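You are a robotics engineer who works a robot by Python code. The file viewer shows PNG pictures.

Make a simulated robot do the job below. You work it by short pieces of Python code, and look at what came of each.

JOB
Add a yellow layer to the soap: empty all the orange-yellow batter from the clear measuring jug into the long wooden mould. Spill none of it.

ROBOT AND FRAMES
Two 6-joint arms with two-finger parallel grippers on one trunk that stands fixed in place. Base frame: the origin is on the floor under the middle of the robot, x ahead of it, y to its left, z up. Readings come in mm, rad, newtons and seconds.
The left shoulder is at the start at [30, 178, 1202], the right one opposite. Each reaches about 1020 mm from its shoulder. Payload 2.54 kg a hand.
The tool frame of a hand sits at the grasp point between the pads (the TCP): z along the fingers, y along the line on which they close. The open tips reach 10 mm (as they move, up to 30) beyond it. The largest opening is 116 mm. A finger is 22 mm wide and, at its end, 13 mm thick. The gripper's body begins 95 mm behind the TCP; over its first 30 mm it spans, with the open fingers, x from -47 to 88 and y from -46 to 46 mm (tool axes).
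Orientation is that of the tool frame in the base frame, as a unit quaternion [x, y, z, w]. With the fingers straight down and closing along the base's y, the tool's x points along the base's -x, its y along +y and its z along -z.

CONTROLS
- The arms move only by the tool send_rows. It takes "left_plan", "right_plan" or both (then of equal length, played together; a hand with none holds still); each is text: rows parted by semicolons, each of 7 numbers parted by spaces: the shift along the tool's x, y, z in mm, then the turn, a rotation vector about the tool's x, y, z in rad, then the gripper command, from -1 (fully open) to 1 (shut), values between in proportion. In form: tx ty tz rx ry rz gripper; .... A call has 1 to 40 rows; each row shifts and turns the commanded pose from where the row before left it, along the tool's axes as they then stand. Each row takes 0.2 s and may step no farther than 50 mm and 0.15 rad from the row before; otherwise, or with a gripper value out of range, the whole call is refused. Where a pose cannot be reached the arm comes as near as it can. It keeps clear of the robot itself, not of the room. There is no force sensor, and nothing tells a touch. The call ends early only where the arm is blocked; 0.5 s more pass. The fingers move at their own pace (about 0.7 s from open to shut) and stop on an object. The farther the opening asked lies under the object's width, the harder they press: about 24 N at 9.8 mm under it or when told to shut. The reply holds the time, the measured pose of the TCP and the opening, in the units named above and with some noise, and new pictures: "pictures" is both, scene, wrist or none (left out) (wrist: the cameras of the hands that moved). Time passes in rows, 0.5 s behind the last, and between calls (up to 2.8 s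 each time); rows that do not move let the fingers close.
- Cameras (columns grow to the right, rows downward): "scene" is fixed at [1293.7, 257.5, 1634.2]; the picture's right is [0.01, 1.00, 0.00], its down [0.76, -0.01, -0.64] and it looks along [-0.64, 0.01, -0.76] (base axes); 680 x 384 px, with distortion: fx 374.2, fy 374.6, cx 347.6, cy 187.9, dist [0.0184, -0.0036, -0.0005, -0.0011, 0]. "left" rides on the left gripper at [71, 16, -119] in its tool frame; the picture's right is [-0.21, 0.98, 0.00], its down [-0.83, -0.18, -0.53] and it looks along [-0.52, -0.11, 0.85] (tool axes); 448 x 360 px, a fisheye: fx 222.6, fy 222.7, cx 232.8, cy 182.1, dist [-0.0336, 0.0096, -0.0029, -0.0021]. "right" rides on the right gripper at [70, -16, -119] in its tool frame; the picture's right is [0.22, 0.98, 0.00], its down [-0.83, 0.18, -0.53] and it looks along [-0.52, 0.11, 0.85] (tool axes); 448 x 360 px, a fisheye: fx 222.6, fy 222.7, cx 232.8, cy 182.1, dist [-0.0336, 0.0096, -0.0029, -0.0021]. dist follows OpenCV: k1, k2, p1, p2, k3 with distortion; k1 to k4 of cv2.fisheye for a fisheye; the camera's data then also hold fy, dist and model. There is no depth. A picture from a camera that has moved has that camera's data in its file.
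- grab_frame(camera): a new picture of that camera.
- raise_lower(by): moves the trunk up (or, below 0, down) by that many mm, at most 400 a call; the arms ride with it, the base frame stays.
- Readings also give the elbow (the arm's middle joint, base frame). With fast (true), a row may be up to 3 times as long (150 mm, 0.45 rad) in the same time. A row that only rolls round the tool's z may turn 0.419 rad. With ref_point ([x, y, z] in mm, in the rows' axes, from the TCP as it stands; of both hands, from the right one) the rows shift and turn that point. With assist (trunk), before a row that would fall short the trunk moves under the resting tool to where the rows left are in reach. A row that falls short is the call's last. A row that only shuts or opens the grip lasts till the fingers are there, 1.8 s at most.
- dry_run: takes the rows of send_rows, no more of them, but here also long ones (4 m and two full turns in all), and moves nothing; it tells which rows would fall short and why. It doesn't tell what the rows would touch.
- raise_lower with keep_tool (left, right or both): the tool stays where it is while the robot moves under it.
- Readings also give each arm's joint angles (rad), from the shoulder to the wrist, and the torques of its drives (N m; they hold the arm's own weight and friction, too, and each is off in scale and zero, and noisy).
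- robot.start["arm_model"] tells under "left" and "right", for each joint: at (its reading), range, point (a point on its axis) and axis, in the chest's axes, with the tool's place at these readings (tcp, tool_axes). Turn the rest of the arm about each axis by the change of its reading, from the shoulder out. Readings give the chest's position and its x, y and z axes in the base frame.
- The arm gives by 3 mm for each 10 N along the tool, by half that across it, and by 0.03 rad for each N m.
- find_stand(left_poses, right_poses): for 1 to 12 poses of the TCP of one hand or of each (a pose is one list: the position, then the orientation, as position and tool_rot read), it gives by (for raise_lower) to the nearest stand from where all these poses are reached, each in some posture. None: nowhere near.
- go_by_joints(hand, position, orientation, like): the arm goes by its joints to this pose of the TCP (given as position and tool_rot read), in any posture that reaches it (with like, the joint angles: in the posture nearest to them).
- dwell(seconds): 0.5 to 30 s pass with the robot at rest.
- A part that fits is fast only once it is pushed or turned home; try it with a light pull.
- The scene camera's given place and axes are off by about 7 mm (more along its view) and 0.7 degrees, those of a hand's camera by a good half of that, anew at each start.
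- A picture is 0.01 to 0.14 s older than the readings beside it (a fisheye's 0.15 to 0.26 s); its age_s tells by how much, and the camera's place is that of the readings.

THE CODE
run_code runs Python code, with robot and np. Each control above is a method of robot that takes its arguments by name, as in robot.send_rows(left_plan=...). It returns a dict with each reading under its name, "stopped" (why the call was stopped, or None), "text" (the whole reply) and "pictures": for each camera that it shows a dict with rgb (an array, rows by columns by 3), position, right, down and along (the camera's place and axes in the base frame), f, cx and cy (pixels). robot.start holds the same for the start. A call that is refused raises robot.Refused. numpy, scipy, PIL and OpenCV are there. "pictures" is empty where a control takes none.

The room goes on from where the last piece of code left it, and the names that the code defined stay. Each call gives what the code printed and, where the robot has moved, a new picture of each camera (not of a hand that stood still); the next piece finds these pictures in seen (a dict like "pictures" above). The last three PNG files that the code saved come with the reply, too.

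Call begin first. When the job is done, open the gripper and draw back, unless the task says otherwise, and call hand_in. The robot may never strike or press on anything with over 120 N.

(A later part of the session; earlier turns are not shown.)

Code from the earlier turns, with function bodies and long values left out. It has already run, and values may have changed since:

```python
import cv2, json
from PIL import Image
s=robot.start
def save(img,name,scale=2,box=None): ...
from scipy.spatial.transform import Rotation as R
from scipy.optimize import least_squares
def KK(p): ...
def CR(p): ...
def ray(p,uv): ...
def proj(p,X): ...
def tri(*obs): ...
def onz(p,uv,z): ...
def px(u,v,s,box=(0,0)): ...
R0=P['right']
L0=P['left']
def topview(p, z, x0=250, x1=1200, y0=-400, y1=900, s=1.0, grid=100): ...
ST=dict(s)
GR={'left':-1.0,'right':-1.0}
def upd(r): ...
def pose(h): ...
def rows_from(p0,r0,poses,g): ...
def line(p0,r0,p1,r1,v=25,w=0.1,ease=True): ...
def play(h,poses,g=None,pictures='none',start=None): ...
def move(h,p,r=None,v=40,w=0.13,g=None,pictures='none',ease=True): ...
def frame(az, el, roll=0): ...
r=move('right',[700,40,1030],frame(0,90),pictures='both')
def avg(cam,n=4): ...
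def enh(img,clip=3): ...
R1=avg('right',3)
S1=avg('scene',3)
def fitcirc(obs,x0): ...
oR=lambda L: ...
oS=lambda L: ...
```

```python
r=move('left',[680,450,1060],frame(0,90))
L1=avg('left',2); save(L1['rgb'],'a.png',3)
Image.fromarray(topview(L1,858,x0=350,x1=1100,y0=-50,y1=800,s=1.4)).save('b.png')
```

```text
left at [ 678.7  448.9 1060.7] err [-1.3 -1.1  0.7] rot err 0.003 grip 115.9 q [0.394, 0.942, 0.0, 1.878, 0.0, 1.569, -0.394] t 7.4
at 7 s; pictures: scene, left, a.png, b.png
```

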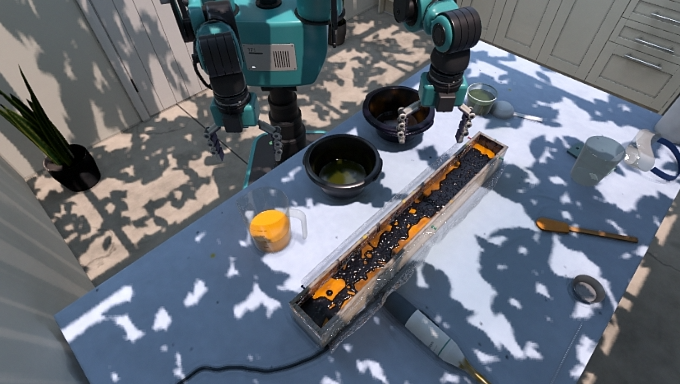

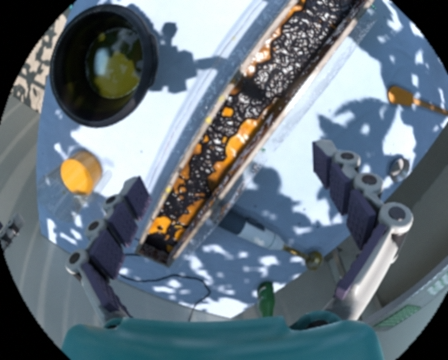

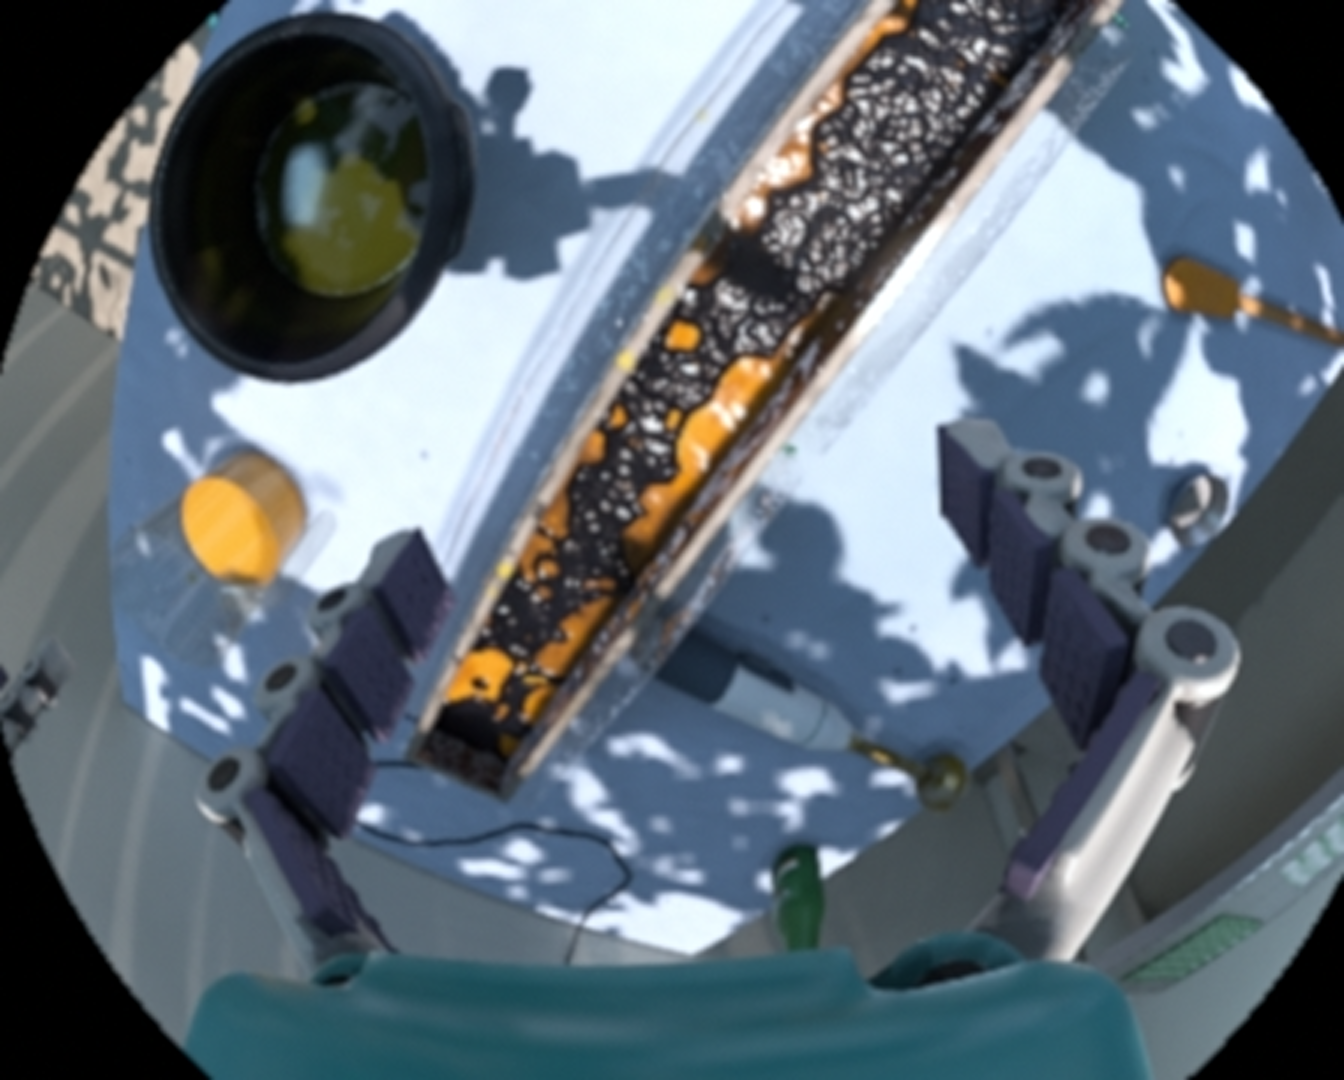

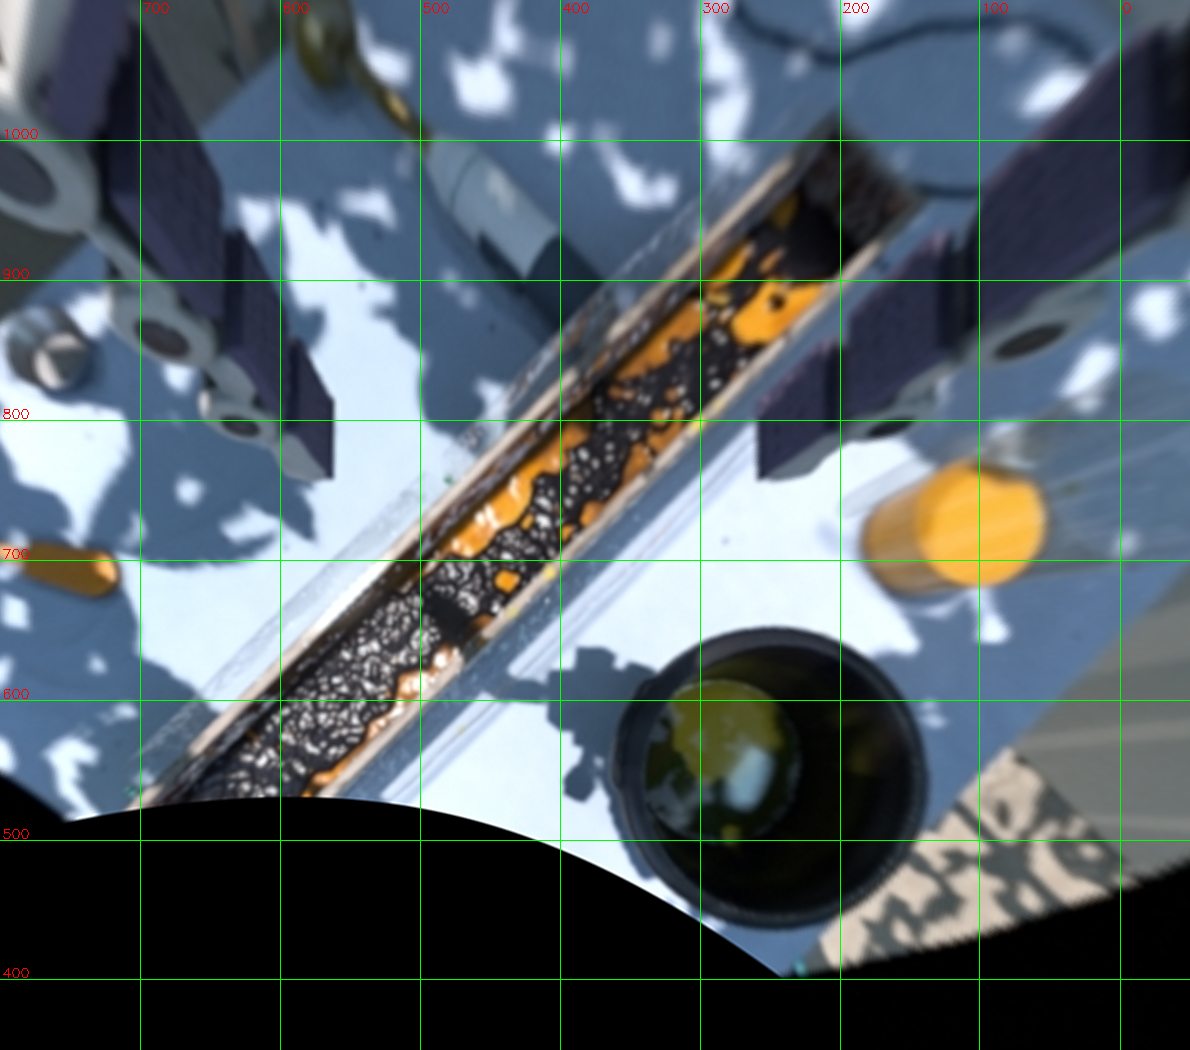

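```python
S2=avg('scene',2)
print('yellow drop1',tri((S1,px(912,591,2.5)),(L1,px(505,570,3))))
print('yellow drop2',tri((S1,px(1010,503,2.5)),(L1,px(625,360,3))))
print('blob in mould',tri((S1,px(1031,527,2.5)),(L1,px(683,335,3))))
print('dot in mould',tri((S1,px(823,732,2.5)),(L1,px(484,684,3))))
print('corner',tri((S1,px(806,828,2.5)),(L1,px(507,797,3)),(R1,px(809,820,3))))
print('corner',tri((S1,px(724,757,2.5)),(L1,px(410,755,3)),(R1,px(744,757,3))))
ob=[(L1,px(u,v,3)) for u,v in[(154,220),(185,100),(250,35),(320,14),(400,40),(440,280),(370,358),(290,380),(205,340)]]+[(S1,px(u,v,2.5)) for u,v in[(860,335),(800,348),(915,348),(857,482),(790,462),(925,458)]]+[(R1,px(u,v,3)) for u,v in[(1165,385),(1060,340),(1000,240),(1270,330),(1296,220),(1250,80)]]
print(fitcirc(ob,[535,250,875,110]))
save(S2['rgb'],'a.png',5,(170,0,490,170))
```

```text
yellow drop1 (array([796.204, 304.015, 860.945]), [0.4, 0.4])
yellow drop2 (array([690.111, 409.831, 863.399]), [1.4, 1.4])
blob in mould (array([693.095, 436.978, 824.682]), [1.0, 1.0])
dot in mould (array([920.83 , 219.719, 816.303]), [1.3, 1.3])
corner (array([1023.77 ,  204.5  ,  856.608]), [4.4, 4.8, 7.6])
corner (array([962.271, 134.803, 854.079]), [2.9, 5.0, 5.8])
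(array([545.797, 250.591, 861.258, 109.741]), array([ -4.8,  -2.4,  -2.9,  -4. ,  -4.3,   0.2,  -2.4,  -4.8,  -7.3,
        11. ,   9.6,  10.3,   3.1,   1.1,  -0.3,   1.7,   3.5,   3.8,
         5.3,  -4.2, -12.3]))
at 7 s; pictures: a.png
```

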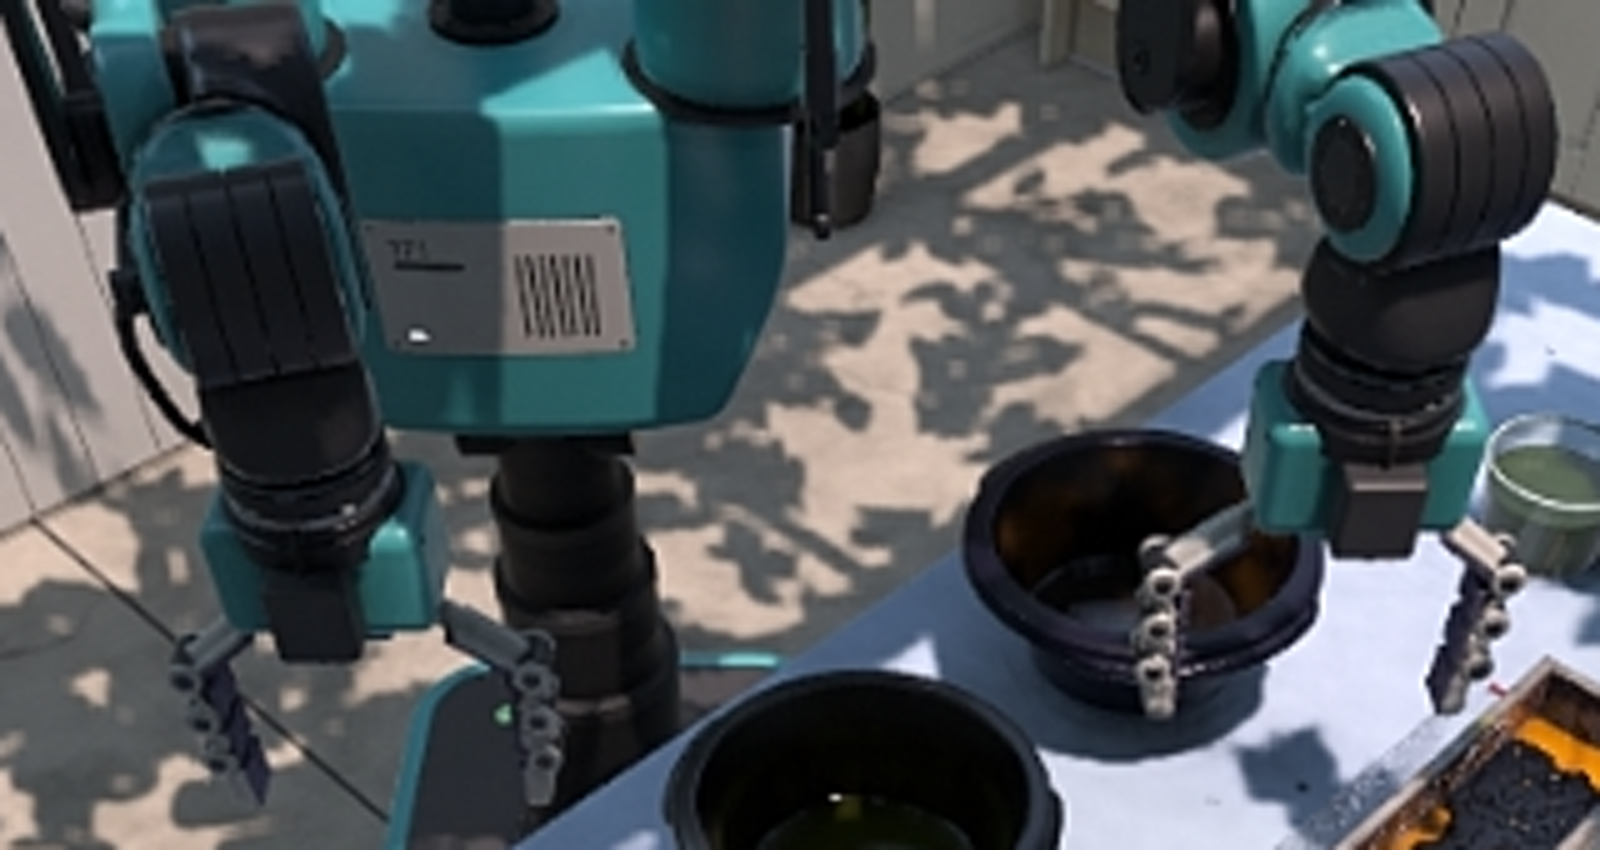

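```python
def intool(p,uv,tp,tr,x=11):
    o,d=ray(p,uv); o=tr.inv().apply(o-tp); d=tr.inv().apply(d); return o+d*(x-o[0])/d[0]
tp,tr=pose('right')
for nm,uv in dict(k1=(341,484),k2=(274,555),k3=(190,657),k3out=(148,665),k2out=(233,570),k1out=(305,495),tipin=(445,438),tipout=(390,435),pad1=(385,490),pad2=(325,560),pad3=(250,650),b1=(1050,617),b2=(1100,696),b3=(1157,795),btip=(965,543),btipo=(1000,548),body=(512,968),body2=(997,985)).items():
    print(nm,intool(R1,px(*uv,3),tp,tr))
L2,L3=353.7,326.5
def ik(h,p,r,trunk):
    sh=np.array([30,178 if h=='left' else -178,1202+trunk]); M=r.as_matrix(); w=np.array(p)-245*M[:,2]
    d=w-sh; yaw=np.arctan2(d[1],d[0]); rad=np.hypot(d[0],d[1])-100; D=np.hypot(rad,d[2])
    if D>L2+L3: return dict(w=w,D=D)
    a=np.arctan2(rad,d[2]); q2=a-np.arccos((L2**2+D**2-L3**2)/(2*L2*D)); q4=a+np.arccos((L3**2+D**2-L2**2)/(2*L3*D))
    e=np.array([np.cos(yaw),np.sin(yaw),0]); n=np.array([-e[1],e[0],0]); z=M[:,2]
    q6=np.arccos(z@e); q5=np.arctan2(z@n,-z[2])
    # zero pose of tool with q5=q7=0
    B=R.from_rotvec(e*q5)*R.from_rotvec(n*(q6-np.pi/2))*R.from_matrix(np.stack([-e,n,[0,0,-1]],1))
    q7=(B.inv()*r).as_rotvec()[2]
    return dict(w=w,D=D,q=np.array([yaw,q2,q4,q5,q6,q7]),j5=w-100*e)
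print(ik('right',tp,tr,0),ST['right_joint angles'])
JC=np.array([742.,61.]); HA=79.; ZT=773; ZR=919
def uv_(az): return np.array([np.cos(np.radians(az)),np.sin(np.radians(az)),0])
def mould(s,t=0): return np.array([579.5,579.5,0])+s*uv_(-45)+t*uv_(45)
def jugR(saz,th): return R.from_euler('z',saz,degrees=True)*R.from_euler('y',th,degrees=True)  # jug x = spout
def study(psi,el,zg,saz,sl,trunk=-200):
    g=frame(psi,el,180); gp=np.array([*JC,zg]); J0=jugR(HA-180,0); jo=np.array([*JC,ZT])
    gj=J0.inv()*g; pj=J0.inv().apply(gp-jo); lip=np.array([69,0,ZR-ZT])
    print('grasp',ik('right',gp,g,trunk))
    for th,s_ in zip([0,45,60,75,90,105,120,135],sl):
        J=jugR(saz,th); 
        low=min(J.apply(np.array([47,0,0])-lip)[2],0)
        L=mould(s_)+[0,0,860+20-low]; p=L+J.apply(pj-lip); r=J*gj
        k=ik('right',p,r,trunk); cam=p+r.apply([88,0,-119])
        print(th,'lipz %.0f'%L[2],'tcp',p.round(),'w',k['w'].round(),'D %.0f'%k['D'],k.get('q'),'cam',cam.round())
study(0,12,830,-45,[300,300,300,300,350,400,450,450])
study(-21,15,830,-45,[300,300,300,300,350,400,450,450])
```

```text
k1 [ 11.    -68.376 -19.535]
k2 [ 11.    -69.104 -43.672]
k3 [ 11.    -69.62  -68.487]
k3out [ 11.    -75.145 -72.281]
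k2out [ 11.    -73.833 -49.486]
k1out [ 11.    -73.176 -25.396]
tipin [ 11.    -56.066   5.996]
tipout [ 11.    -67.918   3.159]
pad1 [ 11.    -59.349 -18.786]
pad2 [ 11.    -60.147 -42.037]
pad3 [ 11.    -61.589 -64.054]
b1 [ 11.     73.525 -20.19 ]
b2 [ 11.     74.415 -44.055]
b3 [ 11.     75.453 -68.26 ]
btip [11.    60.87   4.525]
btipo [11.    71.571  6.008]
body [ 11.    -18.729 -95.832]
body2 [ 11.     31.886 -96.311]
{'w': array([ 700.99 ,   41.59 , 1277.099]), 'D': np.float64(610.6435966440184), 'q': array([ 0.316,  1.011,  1.924, -0.001,  1.573,  0.316]), 'j5': array([ 605.95 ,   10.487, 1277.099])} [-0.316, 0.984, 0.0, 1.937, -0.002, 1.569, 0.316]
grasp {'w': array([502.354,  61.   , 880.938]), 'D': np.float64(446.11638639925036), 'q': array([ 0.468,  1.035,  2.748, -1.131,  0.51 , -1.961]), 'j5': array([413.125,  15.853, 880.938])}
0 lipz 1026 tcp [743. 416. 937.] w [609. 217. 988.] D 601 [0.599 1.128 2.103 1.048 0.43  2.053] cam [ 688.  335. 1048.]
45 lipz 968 tcp [713. 446. 954.] w [595. 232. 957.] D 599 [0.628 1.174 2.16  1.536 0.441 2.37 ] cam [ 709.  314. 1019.]
60 lipz 934 tcp [713. 446. 949.] w [594. 233. 935.] D 601 [0.629 1.216 2.191 1.708 0.437 2.466] cam [719. 304. 988.]
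75 lipz 897 tcp [718. 441. 940.] w [595. 231. 909.] D 605 [0.627 1.27  2.221 1.879 0.43  2.562] cam [729. 294. 951.]
90 lipz 880 tcp [764. 395. 949.] w [634. 193. 903.] D 616 [0.551 1.313 2.187 1.984 0.483 2.731] cam [774. 248. 930.]
105 lipz 880 tcp [814. 345. 970.] w [674. 152. 912.] D 630 [0.473 1.344 2.116 2.06  0.522 2.932] cam [818. 204. 923.]
120 lipz 880 tcp [868. 291. 984.] w [716. 110. 919.] D 650 [ 0.397  1.41   2.013  2.11   0.543 -3.124] cam [861. 162. 913.]
135 lipz 880 tcp [888. 271. 992.] w [724. 102. 923.] D 653 [ 0.384  1.42   1.986  2.193  0.499 -2.941] cam [866. 157. 900.]
grasp {'w': array([521.066, 145.808, 893.411]), 'D': np.float64(500.14659289767997), 'q': array([ 0.583,  1.081,  2.572, -1.252,  0.974, -1.754]), 'j5': array([437.582,  90.759, 893.411])}
0 lipz 1026 tcp [743. 416. 937.] w [ 549.  280. 1000.] D 592 [ 0.724  1.082  2.11  -0.397  0.284 -2.73 ] cam [ 667.  363. 1053.]
45 lipz 968 tcp [713. 446. 954.] w [ 559.  270. 1027.] D 594 [ 0.703  1.041  2.06   0.441  0.34  -2.787] cam [ 698.  332. 1047.]
60 lipz 934 tcp [713. 446. 949.] w [ 572.  257. 1016.] D 595 [ 0.676  1.064  2.074  0.724  0.376 -2.811] cam [ 714.  317. 1021.]
75 lipz 897 tcp [718. 441. 940.] w [589. 240. 996.] D 598 [ 0.642  1.106  2.098  0.978  0.423 -2.805] cam [730. 300. 986.]
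90 lipz 880 tcp [764. 395. 949.] w [644. 185. 990.] D 614 [ 0.534  1.163  2.056  1.239  0.541 -2.809] cam [782. 249. 965.]
105 lipz 880 tcp [814. 345. 970.] w [700. 129. 993.] D 637 [ 0.43   1.243  1.957  1.415  0.661 -2.719] cam [832. 199. 955.]
120 lipz 880 tcp [868. 291. 984.] w [756.  73. 988.] D 669 [ 0.333  1.413  1.785  1.548  0.766 -2.576] cam [880. 151. 940.]
135 lipz 880 tcp [888. 271. 992.] w [775.  54. 976.] D 681 None cam [889. 141. 921.]
at 7 s; pictures: none, as the robot has not moved
```

```python
move('left',[470,500,1090],frame(0,90))
move('right',[620,10,1050],frame(10,60))
r=upd(robot.raise_lower(by=-180,keep_tool='both')); print(r['text'])
move('right',[630,30,970],frame(10,22))
R2=avg('right',2); save(R2['rgb'],'a.png',3)
```

```text
left at [ 469.2  499.  1091.4] err [-0.8 -1.   1.4] rot err 0.009 grip 115.9 q [0.632, 0.48, 0.0, 2.142, 0.0, 1.559, -0.634] t 9.7
right at [ 618.5    9.9 1050.8] err [-1.5 -0.1  0.8] rot err 0.003 grip 116.1 q [-0.34, 0.518, 0.0, 2.417, -0.091, 1.049, 0.187] t 11.5
t: 14.7
left_position: [469.3, 500.2, 1090.9]
left_tool_rot: [0.0, 1.0, 0.003, 0.002]
left_grip_width: 115.9
left_joint angles: [0.632, 0.326, 0.0, 1.623, -0.002, 1.56, -0.632]
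left_joint torques: [0.95, -19.65, 0.75, -14.09, 0.01, 0.05, -0.07]
left_elbow: [122.9, 246.2, 1357.6]
right_position: [618.5, 10.2, 1051.1]
right_tool_rot: [-0.085, 0.962, 0.023, 0.259]
right_grip_width: 116.1
right_joint angles: [-0.34, 0.234, 0.0, 1.885, -0.091, 1.051, 0.187]
right_joint torques: [0.24, -20.97, -0.1, -19.6, -0.12, -1.14, 0.06]
right_elbow: [105.8, -149.1, 1366.7]
trunk travel left (down, up): [-70.0, 470.0]
chest position: [1.9, 1.4, 1021.0]
chest axes: [[1.0, 0.0, -0.0026], [0.0, 1.0, -0.0013], [0.0026, 0.0013, 1.0]]
right at [629.8  28.5 967.9] err [-0.2 -1.5 -2.1] rot err 0.001 grip 116.1 q [-0.421, 0.422, 0.0, 2.616, -0.55, 0.45, 0.599] t 16.8
at 17 s; pictures: scene, right, left, a.png
```

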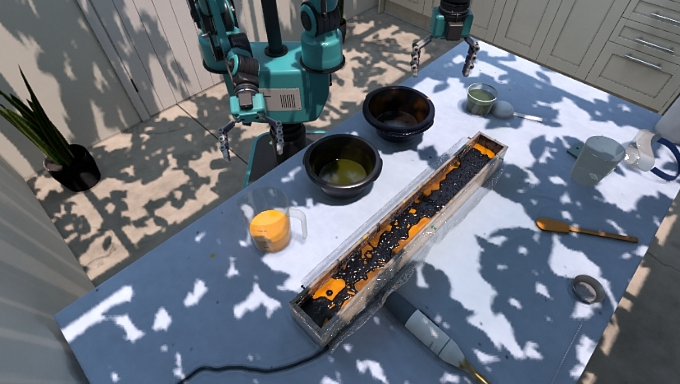

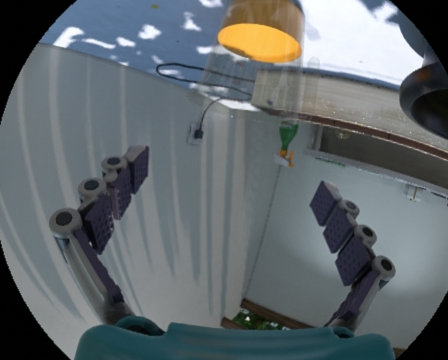

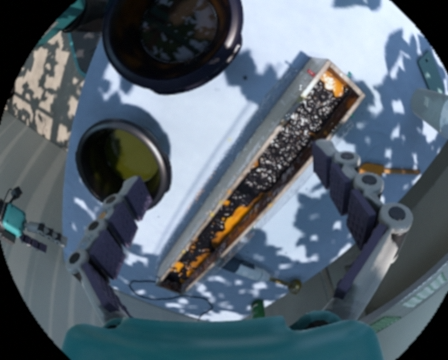

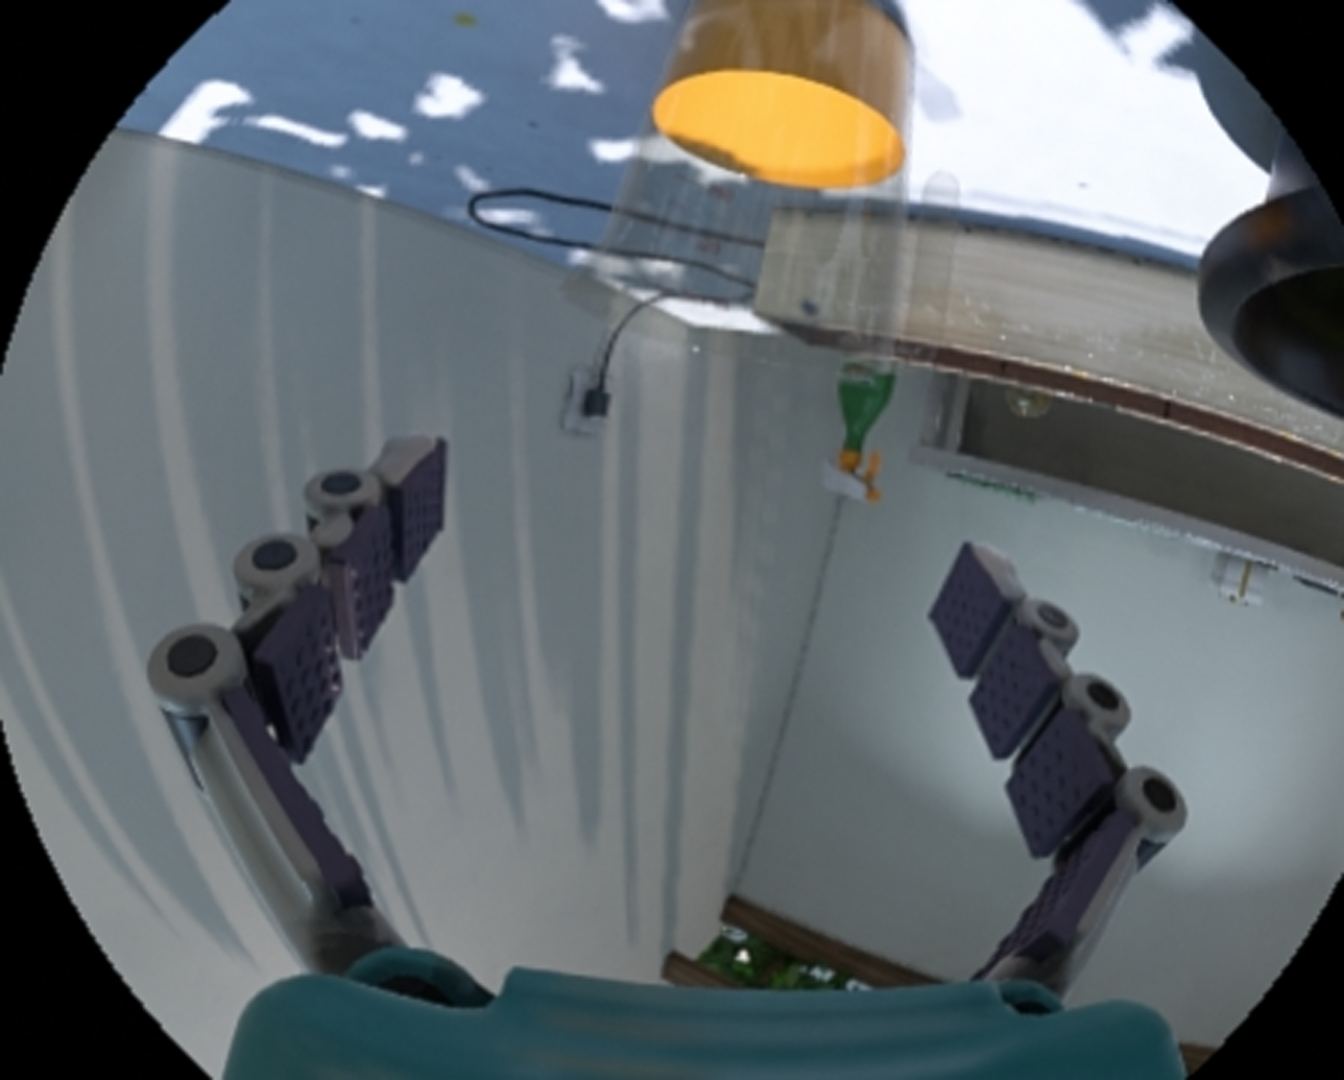

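```python
def rad(z): return 47+ (58-47)*(z/146)
def jugcurves(o,J,fill=60):
    a=np.linspace(0,2*np.pi,73); C=[]
    for z,r_ in((0,rad(0)),(146,rad(146)))+(((fill,rad(fill)-1.5),) if fill else ()):
        C.append(np.stack([r_*np.cos(a),r_*np.sin(a),np.full_like(a,z)],1))
    C.append(np.array([[54,0,110],[69,0,146],[52,25,146],[69,0,146],[52,-25,146.]]))
    C.append(np.array([[-57,0,133],[-85,0,131],[-93,0,120],[-93,0,30.]]))
    return [o+J.apply(c) for c in C]
def overlay(p,curves,name,scale=3,box=None,flip=False,e=False,dots=True):
    img=p['rgb']; b=(0,0) if box is None else box[:2]
    if box is not None: img=img[box[1]:box[3],box[0]:box[2]]
    if e: img=enh(img)
    im=cv2.resize(np.ascontiguousarray(img),None,fx=scale,fy=scale,interpolation=cv2.INTER_CUBIC)
    for c in curves:
        uv=((proj(p,c)-b+.5)*scale-.5).round().astype(np.int32)
        if dots and len(uv)>10:
            for q in uv: cv2.circle(im,(int(q[0]),int(q[1])),1,(255,0,0),-1)
        else: cv2.polylines(im,[uv],False,(255,0,0),1)
    if flip: im=im[::-1,::-1]
    Image.fromarray(im).save(name)
J0=jugR(HA-180,0); JO=np.array([*JC,ZT])
overlay(R2,jugcurves(JO,J0),'a.png',6,(170,0,340,140),e=True)
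move('right',[640,43,890],frame(10,21),v=25)
R3=avg('right',3)
overlay(R3,jugcurves(JO,J0),'b.png',3)
overlay(R3,jugcurves(JO,J0),'c.png',5,(140,20,360,240),e=True)
```

```text
right at [639.4  44.  891.2] err [-0.6  1.   1.2] rot err 0.005 grip 116.1 q [-0.443, 0.696, 0.0, 2.843, -0.611, 0.449, 0.667] t 18.3
at 18 s; pictures: scene, right, a.png, b.png, c.png
```

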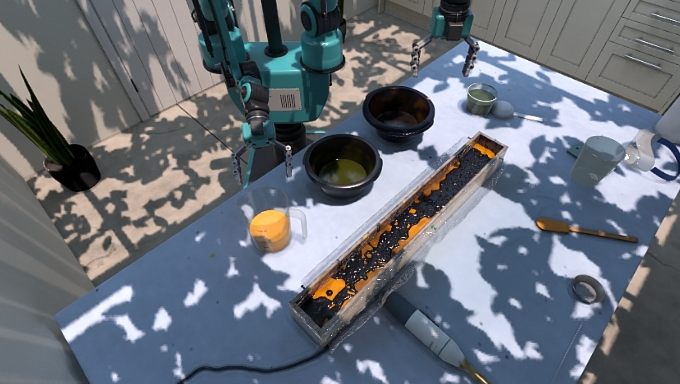

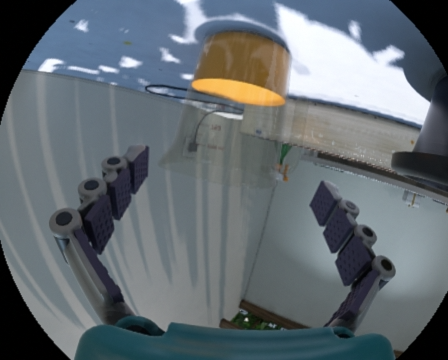

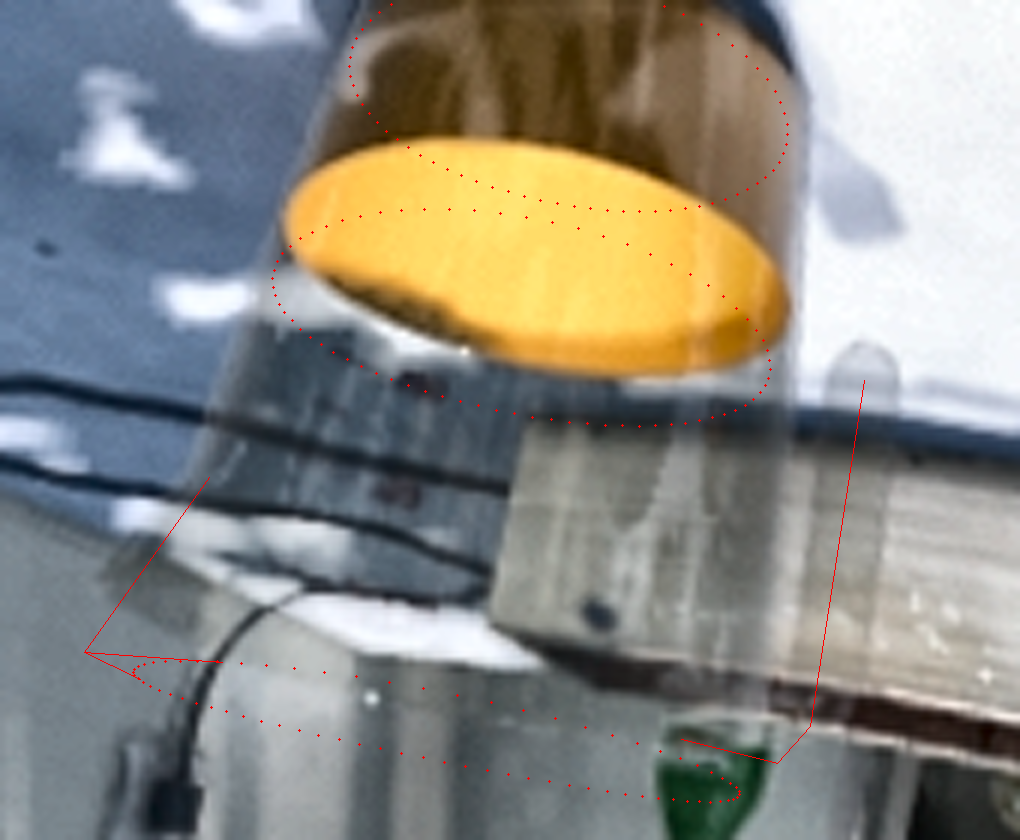

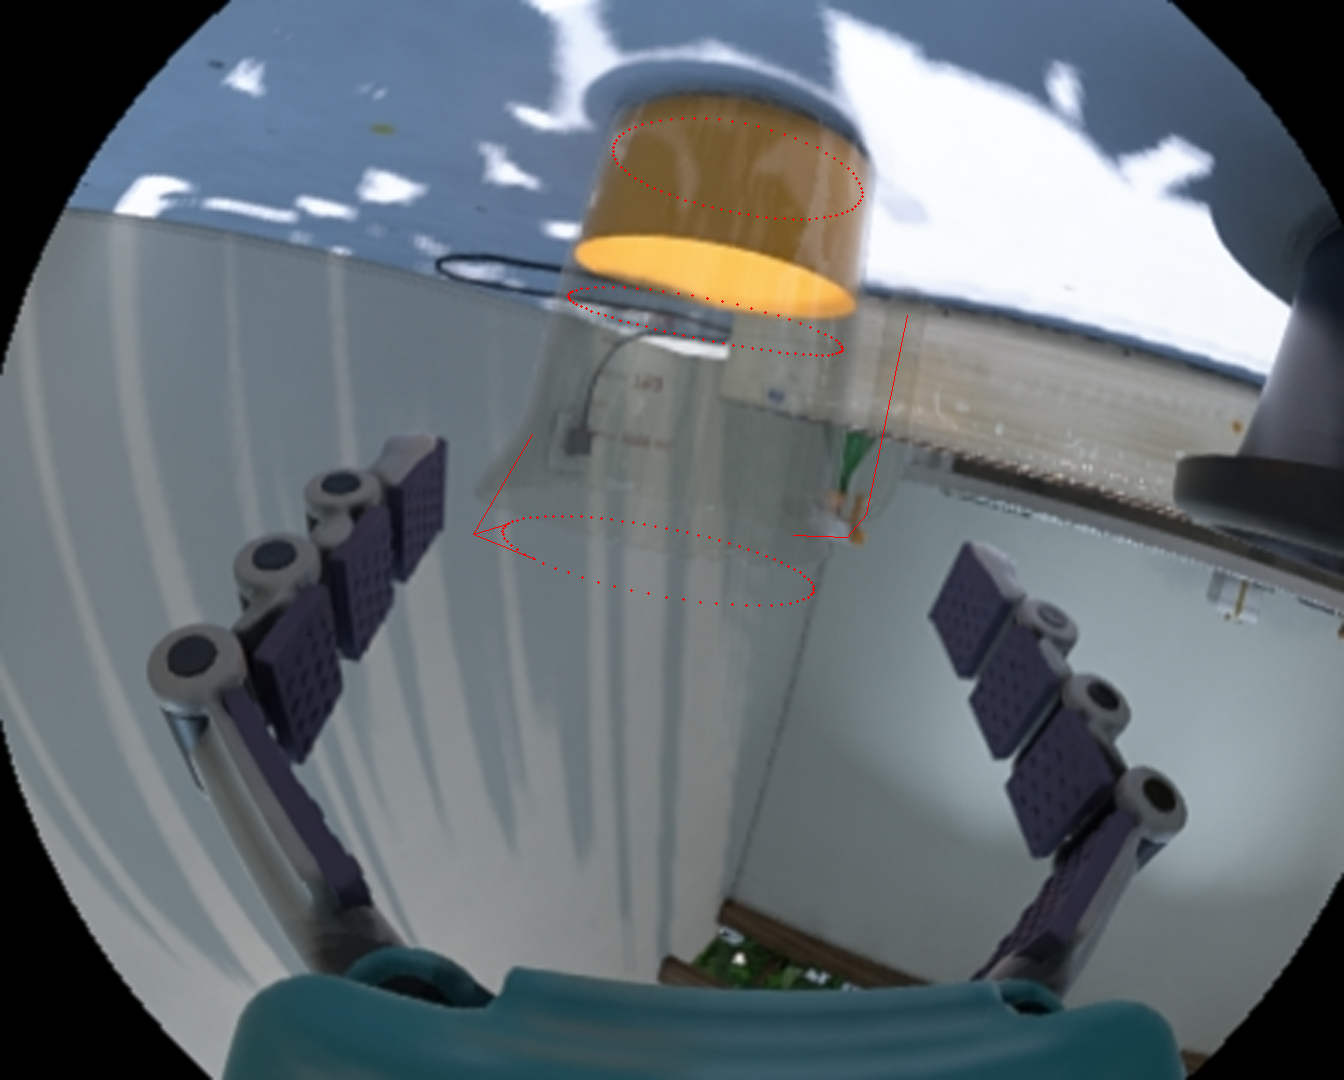

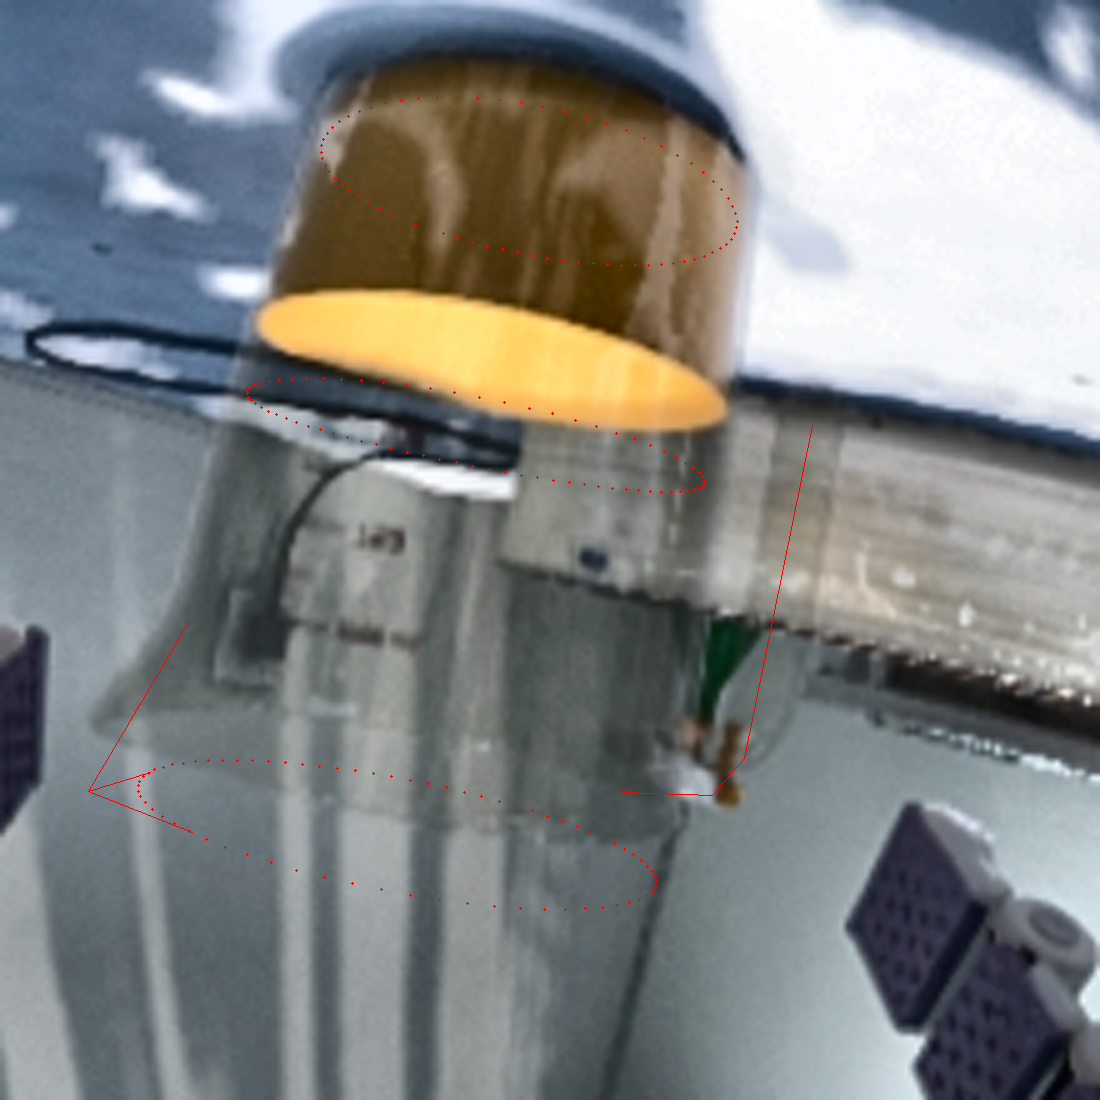

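```python
V={'S':(S1,'s'),'R0':(R0,'r'),'R1':(R1,'r'),'R2':(R2,'r'),'R3':(R3,'r'),'L0':(L0,'l'),'L1':(L1,'l')}
sc={'S':2.5}
F={'spot':{'S':(532,638),'R0':(586,615),'R1':(464,415),'R2':(465,19),'R3':(382,128)},
 'A':{'S':(543,753),'R1':(508,584),'R2':(533,124),'R3':(482,209)},
 'B':{'S':(493,582),'R1':(392,297),'R3':(215,64),'R0':(531,539)},
 'C':{'S':(841,593),'R1':(964,448),'R2':(1082,185),'L1':(423,454)},
 'pin':{'S':(757,716),'R0':(813,806),'R1':(800,716),'R2':(810,307),'R3':(776,396),'L0':(637,851),'L1':(408,718)},
 'y1':{'S':(912,591),'L1':(505,570)},'y2':{'S':(1010,503),'L1':(625,360)},
 'blob':{'S':(1031,527),'L1':(683,335)},'dot':{'S':(823,732),'L1':(484,684)},
 'far1':{'S':(1198,328),'L0':(1147,343)},'far2':{'S':(1271,368),'L0':(1204,410)},'bs':{'S':(1071,246),'L0':(964,125)},
 'corner':{'S':(135,791),'R1':(140,523)},
 'c2':{'S':(806,828),'L1':(507,797),'R1':(809,820),'R0':(817,862),'L0':(692,888)},
 'spout':{'S':(591,505),'R1':(555,433),'R2':(561,288),'R3':(475,491)},
 'hb':{'S':(762,597),'R2':(943,172),'R1':(861,455)}}
onT=['spot','A','B','C','corner']
def edge(p):
    im=p['rgb'].astype(float); c=proj(p,[742,61,825])[0]; u,v=int(c[0]),int(c[1])
    m=((im[...,0]>185)&(im[...,0]-im[...,2]>95)).astype(np.uint8); n,lab=cv2.connectedComponents(m)
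    l=lab[v,u]
    if l==0: print('miss'); return None
    big=cv2.resize((lab==l).astype(np.float32),None,fx=4,fy=4,interpolation=cv2.INTER_LINEAR)>.5
    ct=max(cv2.findContours(big.astype(np.uint8),0,1)[0],key=len)[:,0]
    hull=cv2.convexHull(ct)[:,0]
    return (hull+.5)/4-.5
E={k:edge(V[k][0]) for k in('R0','R2','R3')}
E['R1']=np.array([q for _,q in oR([(248,390),(300,252),(380,198),(480,181),(580,205),(660,280),(706,400),(680,495),(600,572),(490,604),(380,585),(290,510)])])
E['S']=np.array([q for _,q in oS([(272,570),(310,480),(400,412),(520,380),(620,405),(690,480),(700,540),(660,650),(560,730),(320,680)])])
def corr(p,c):
    q=dict(p); M=CR(p); M2=M@R.from_rotvec(c[3:]).as_matrix(); q['position']=p['position']+M@c[:3]
    q['right'],q['down'],q['along']=M2.T; return q
names=list(F); X0=[tri(*[(V[v][0],px(*uv,sc.get(v,3))) for v,uv in F[n].items()])[0] for n in names]
aa=np.linspace(0,2*np.pi,721)
def circd(p,c,uv):
    C=proj(p,np.stack([c[0]+c[3]*np.cos(aa),c[1]+c[3]*np.sin(aa),np.full_like(aa,c[2])],1))
    D=np.linalg.norm(uv[:,None]-C[None,:-1],axis=2); i=D.argmin(1); t=C[i+1]-C[i]; t/=np.linalg.norm(t,axis=1)[:,None]; d=uv-C[i]
    return t[:,0]*d[:,1]-t[:,1]*d[:,0]
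def res(x,show=False):
    cs={'s':x[0:6],'r':x[6:12],'l':x[12:18]}; W={k:corr(p,cs[c]) for k,(p,c) in V.items()}
    out=[x[0:3]/[5,5,8],x[3:6]/.008,x[6:9]/3,x[9:12]/.005,x[12:15]/3,x[15:18]/.005]
    for i,n in enumerate(names):
        X=x[23+3*i:26+3*i]; rr=[]
        for v,uv in F[n].items(): rr.append((proj(W[v],X)[0]-px(*uv,sc.get(v,3)))/0.7)
        out+=rr
        if show: print(n,X,np.round(np.linalg.norm(rr,axis=1),1))
        if n in onT: out.append([(X[2]-x[22])/1.])
    for k,uv in E.items():
        d=circd(W[k],x[18:22],uv); out.append(d/0.7*np.sqrt(6/len(uv)))
        if show: print(k,np.round(d.mean(),2),np.round(d.std(),2))
    return np.concatenate(out)
x0=np.concatenate([np.zeros(18),[742,61,825,50,773],np.ravel(X0)])
sol=least_squares(res,x0,loss='soft_l1',x_scale='jac'); x=sol.x; res(x,True)
print(x[:18].reshape(3,6)); print('batter',x[18:22],'table',x[22])
CAL={'scene':x[0:6],'right':x[6:12],'left':x[12:18]}
```

```text
spot [800.043 -92.453 758.439] [0.2 0.7 0.6 0.5 0.6]
A [926.489 -53.413 758.367] [0.6 0.4 0.1 0.4]
B [ 728.353 -150.574  758.524] [0.3 0.2 0.8 1.4]
C [749.386 232.667 758.598] [0.3 0.7 0.6 0.1]
pin [929.702 160.543 839.51 ] [0.4 1.  0.1 0.3 0.8 1.1 1. ]
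y1 [805.465 305.011 849.924] [0.3 0.2]
y2 [697.148 412.626 849.494] [0.9 0.4]
blob [700.379 440.969 809.945] [0.2 0.2]
dot [931.59  219.516 806.56 ] [0.7 0.8]
far1 [431.602 676.718 854.59 ] [0.3 0.3]
far2 [496.326 750.447 847.352] [0.1 0.1]
bs [274.646 541.393 861.42 ] [0. 0.]
corner [ 954.297 -427.747  758.14 ] [0.7 0.7]
c2 [1032.616  205.455  845.171] [1.6 0.1 2.6 0.6 1. ]
spout [736.865  -9.296 903.892] [0.6 1.5 1.7 0.4]
hb [764.839 151.243 787.944] [3.1 0.7 2.5]
R0 0.0 0.33
R2 -0.02 0.42
R3 0.02 0.41
R1 0.18 0.69
S -0.14 0.49
[[-1.579  6.747 -5.451 -0.007  0.003  0.003]
 [-2.399 -0.784  2.718  0.007  0.003 -0.006]
 [ 6.173  0.463  3.495 -0.003  0.     0.003]]
batter [746.704  59.294 814.784  51.445] table 758.4150266880382
at 18 s; pictures: none, as the robot has not moved
```

```python
def cal(p,cam): return corr(p,CAL[cam])
JC=np.array([746.7,59.3]); ZT=758.5
R3c=cal(R3,'right'); R2c=cal(R2,'right'); R1c=cal(R1,'right'); S1c=cal(S1,'scene')
save(R3['rgb'],'a.png',8,(170,15,320,130))
save(enh(R3['rgb'][80:200,240:330],2),'b.png',9)
def silh(p,uv):
    o,d=ray(p,uv); t=((JC-o[:2])@d[:2])/(d[:2]@d[:2]); X=o+t*d; return round(X[2],1),round(float(np.linalg.norm(X[:2]-JC)),1)
for uv in[(315,105),(262,270),(237,350),(210,460),(188,570),(757,190),(745,340),(705,650),(685,815)]: print(uv,silh(R3c,px(*uv,5,(140,20))))
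for uv in[(362,0),(310,130),(262,280),(215,390),(808,100),(803,300),(797,420)]: print(uv,silh(R2c,px(*uv,6,(170,0))))
ob=[(R1c,q) for _,q in oR([(480,258),(380,272),(280,320),(600,262),(720,330),(800,460),(700,790),(245,755),(185,665)])]+[(S1c,q) for _,q in oS([(300,165),(460,127),(600,160),(685,240),(700,320),(650,440),(560,505),(400,552),(280,545)])]+[(R3c,px(*uv,5,(140,20))) for uv in[(300,790),(420,820),(550,838),(650,835)]]
print(fitcirc(ob,[746,59,905,58]))
```

```text
(315, 105) (np.float64(762.2), 51.3)
(262, 270) (np.float64(804.4), 53.0)
(237, 350) (np.float64(823.2), 54.2)
(210, 460) (np.float64(847.6), 54.6)
(188, 570) (np.float64(871.3), 54.5)
(757, 190) (np.float64(760.2), 50.5)
(745, 340) (np.float64(797.6), 53.5)
(705, 650) (np.float64(866.2), 58.0)
(685, 815) (np.float64(901.1), 61.7)
(362, 0) (np.float64(754.9), 48.9)
(310, 130) (np.float64(794.9), 51.3)
(262, 280) (np.float64(833.6), 52.2)
(215, 390) (np.float64(859.7), 55.4)
(808, 100) (np.float64(756.7), 50.5)
(803, 300) (np.float64(811.8), 54.9)
(797, 420) (np.float64(840.0), 57.1)
(array([747.019,  59.718, 904.553,  59.067]), array([-1. , -0.3,  0.3,  0.8, -0. , -1.9,  0.5, -0.6, -1. ,  1.2,  0.4,
        0. ,  0.9,  0.7,  0.7, -1.2, -0.7,  2.2, -1.6,  1.2,  0.6, -1.3]))
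at 18 s; pictures: a.png, b.png
```

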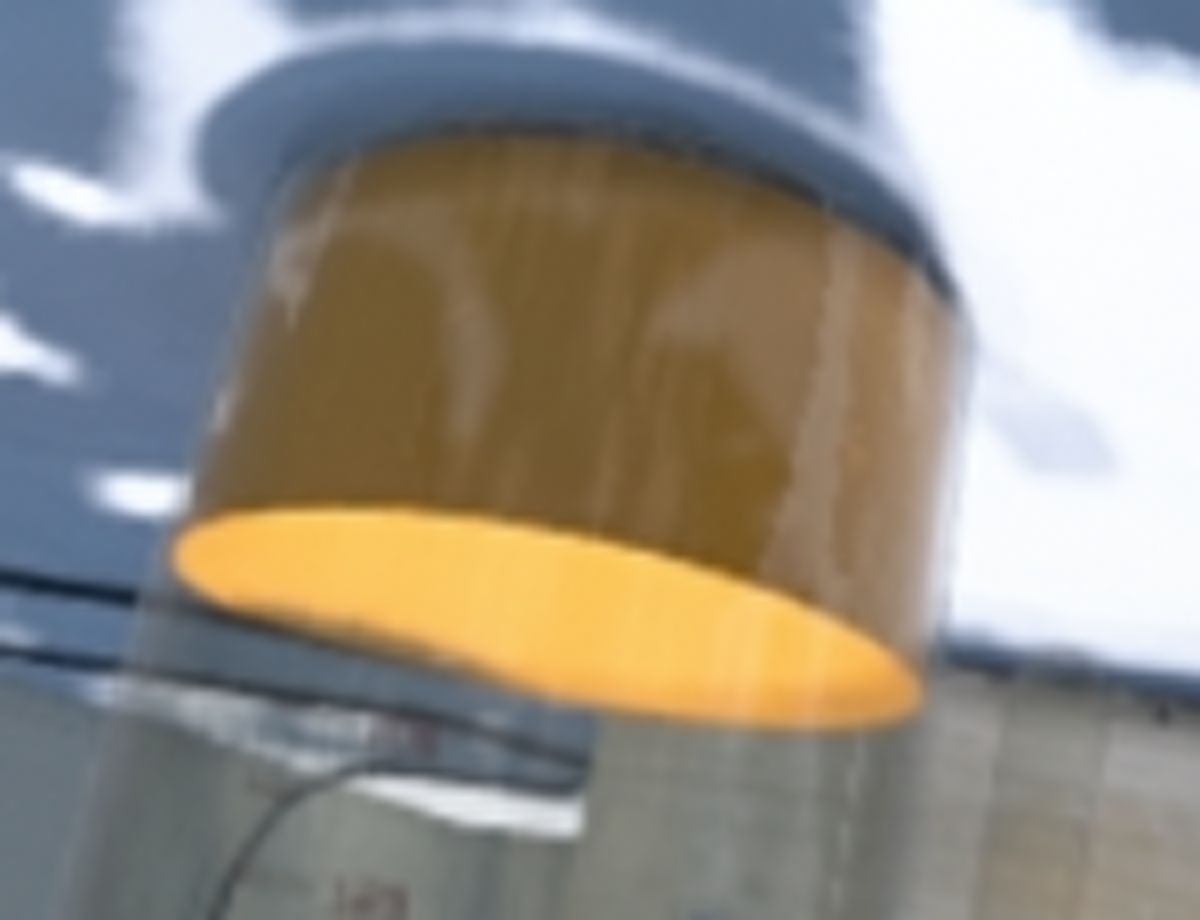

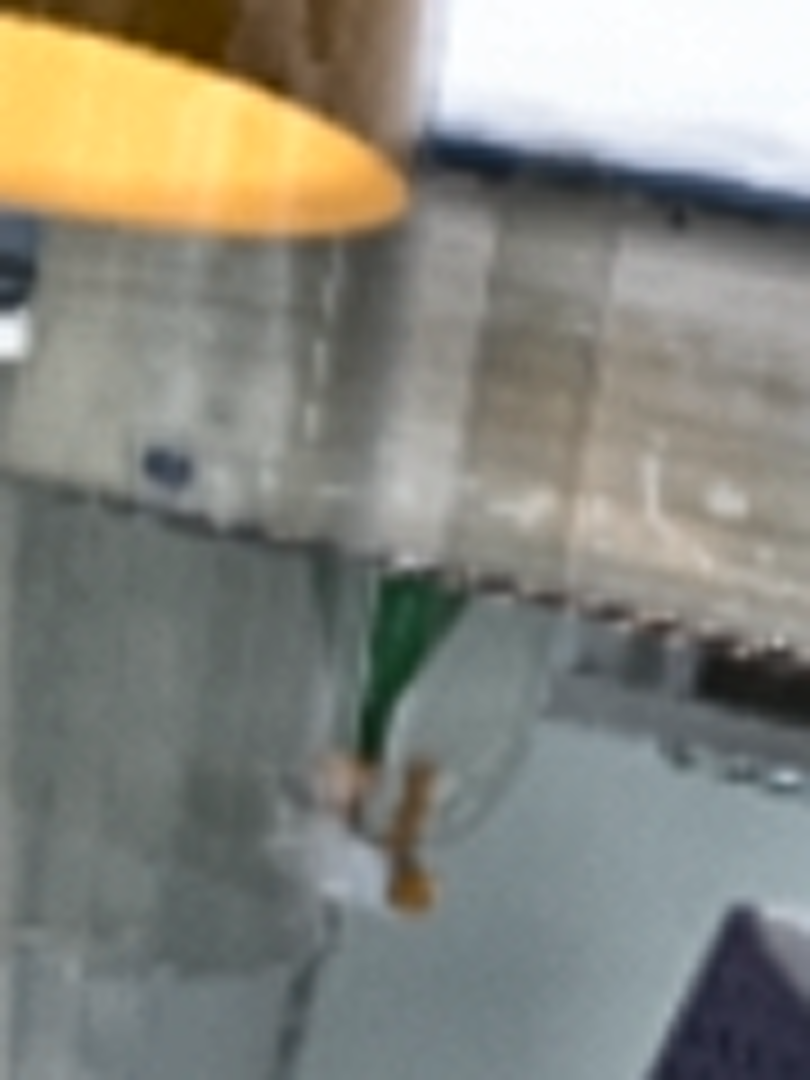

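```python
def rad(z): return 50.5+9*(z/146)
HA=80.; J0=jugR(HA-180,0); JO=np.array([*JC,ZT])
r=upd(robot.raise_lower(by=-55,keep_tool='both')); print(r['stopped'],ST['trunk travel left (down, up)'],ST['left_position'],ST['right_position'])
EL=22; ZG=816
def gpose(back,psi,z=ZG,lat=0): return np.array([*JC,z])-back*uv_(psi)+lat*uv_(psi+90),frame(psi,EL)
path=[gpose(72,3,835),gpose(72,3),gpose(20,-10),gpose(0,-10),gpose(0,-10,950)]
print(robot.dry_run(right_plan=';'.join(rows_from(*pose('right'),path,-1)))['text'])
move('right',*gpose(72,3,832),v=20)
R4=avg('right',2)
overlay(cal(R4,'right'),jugcurves(JO,J0,56.3),'a.png',3)
S3=avg('scene',2); save(S3['rgb'],'b.png',6,(200,100,380,270))
```

```text
None [-15.0, 525.0] [470.0, 499.0, 1092.2] [639.2, 43.9, 892.1]
every row is in reach
right at [675.4  55.3 831.4] err [ 0.601 -0.232 -0.6  ] rot err 0.010 grip 116.1 q [-0.487, 0.759, 0.0, 2.744, -0.815, 0.564, 0.895] t 21.2
at 21 s; pictures: scene, right, a.png, b.png
```

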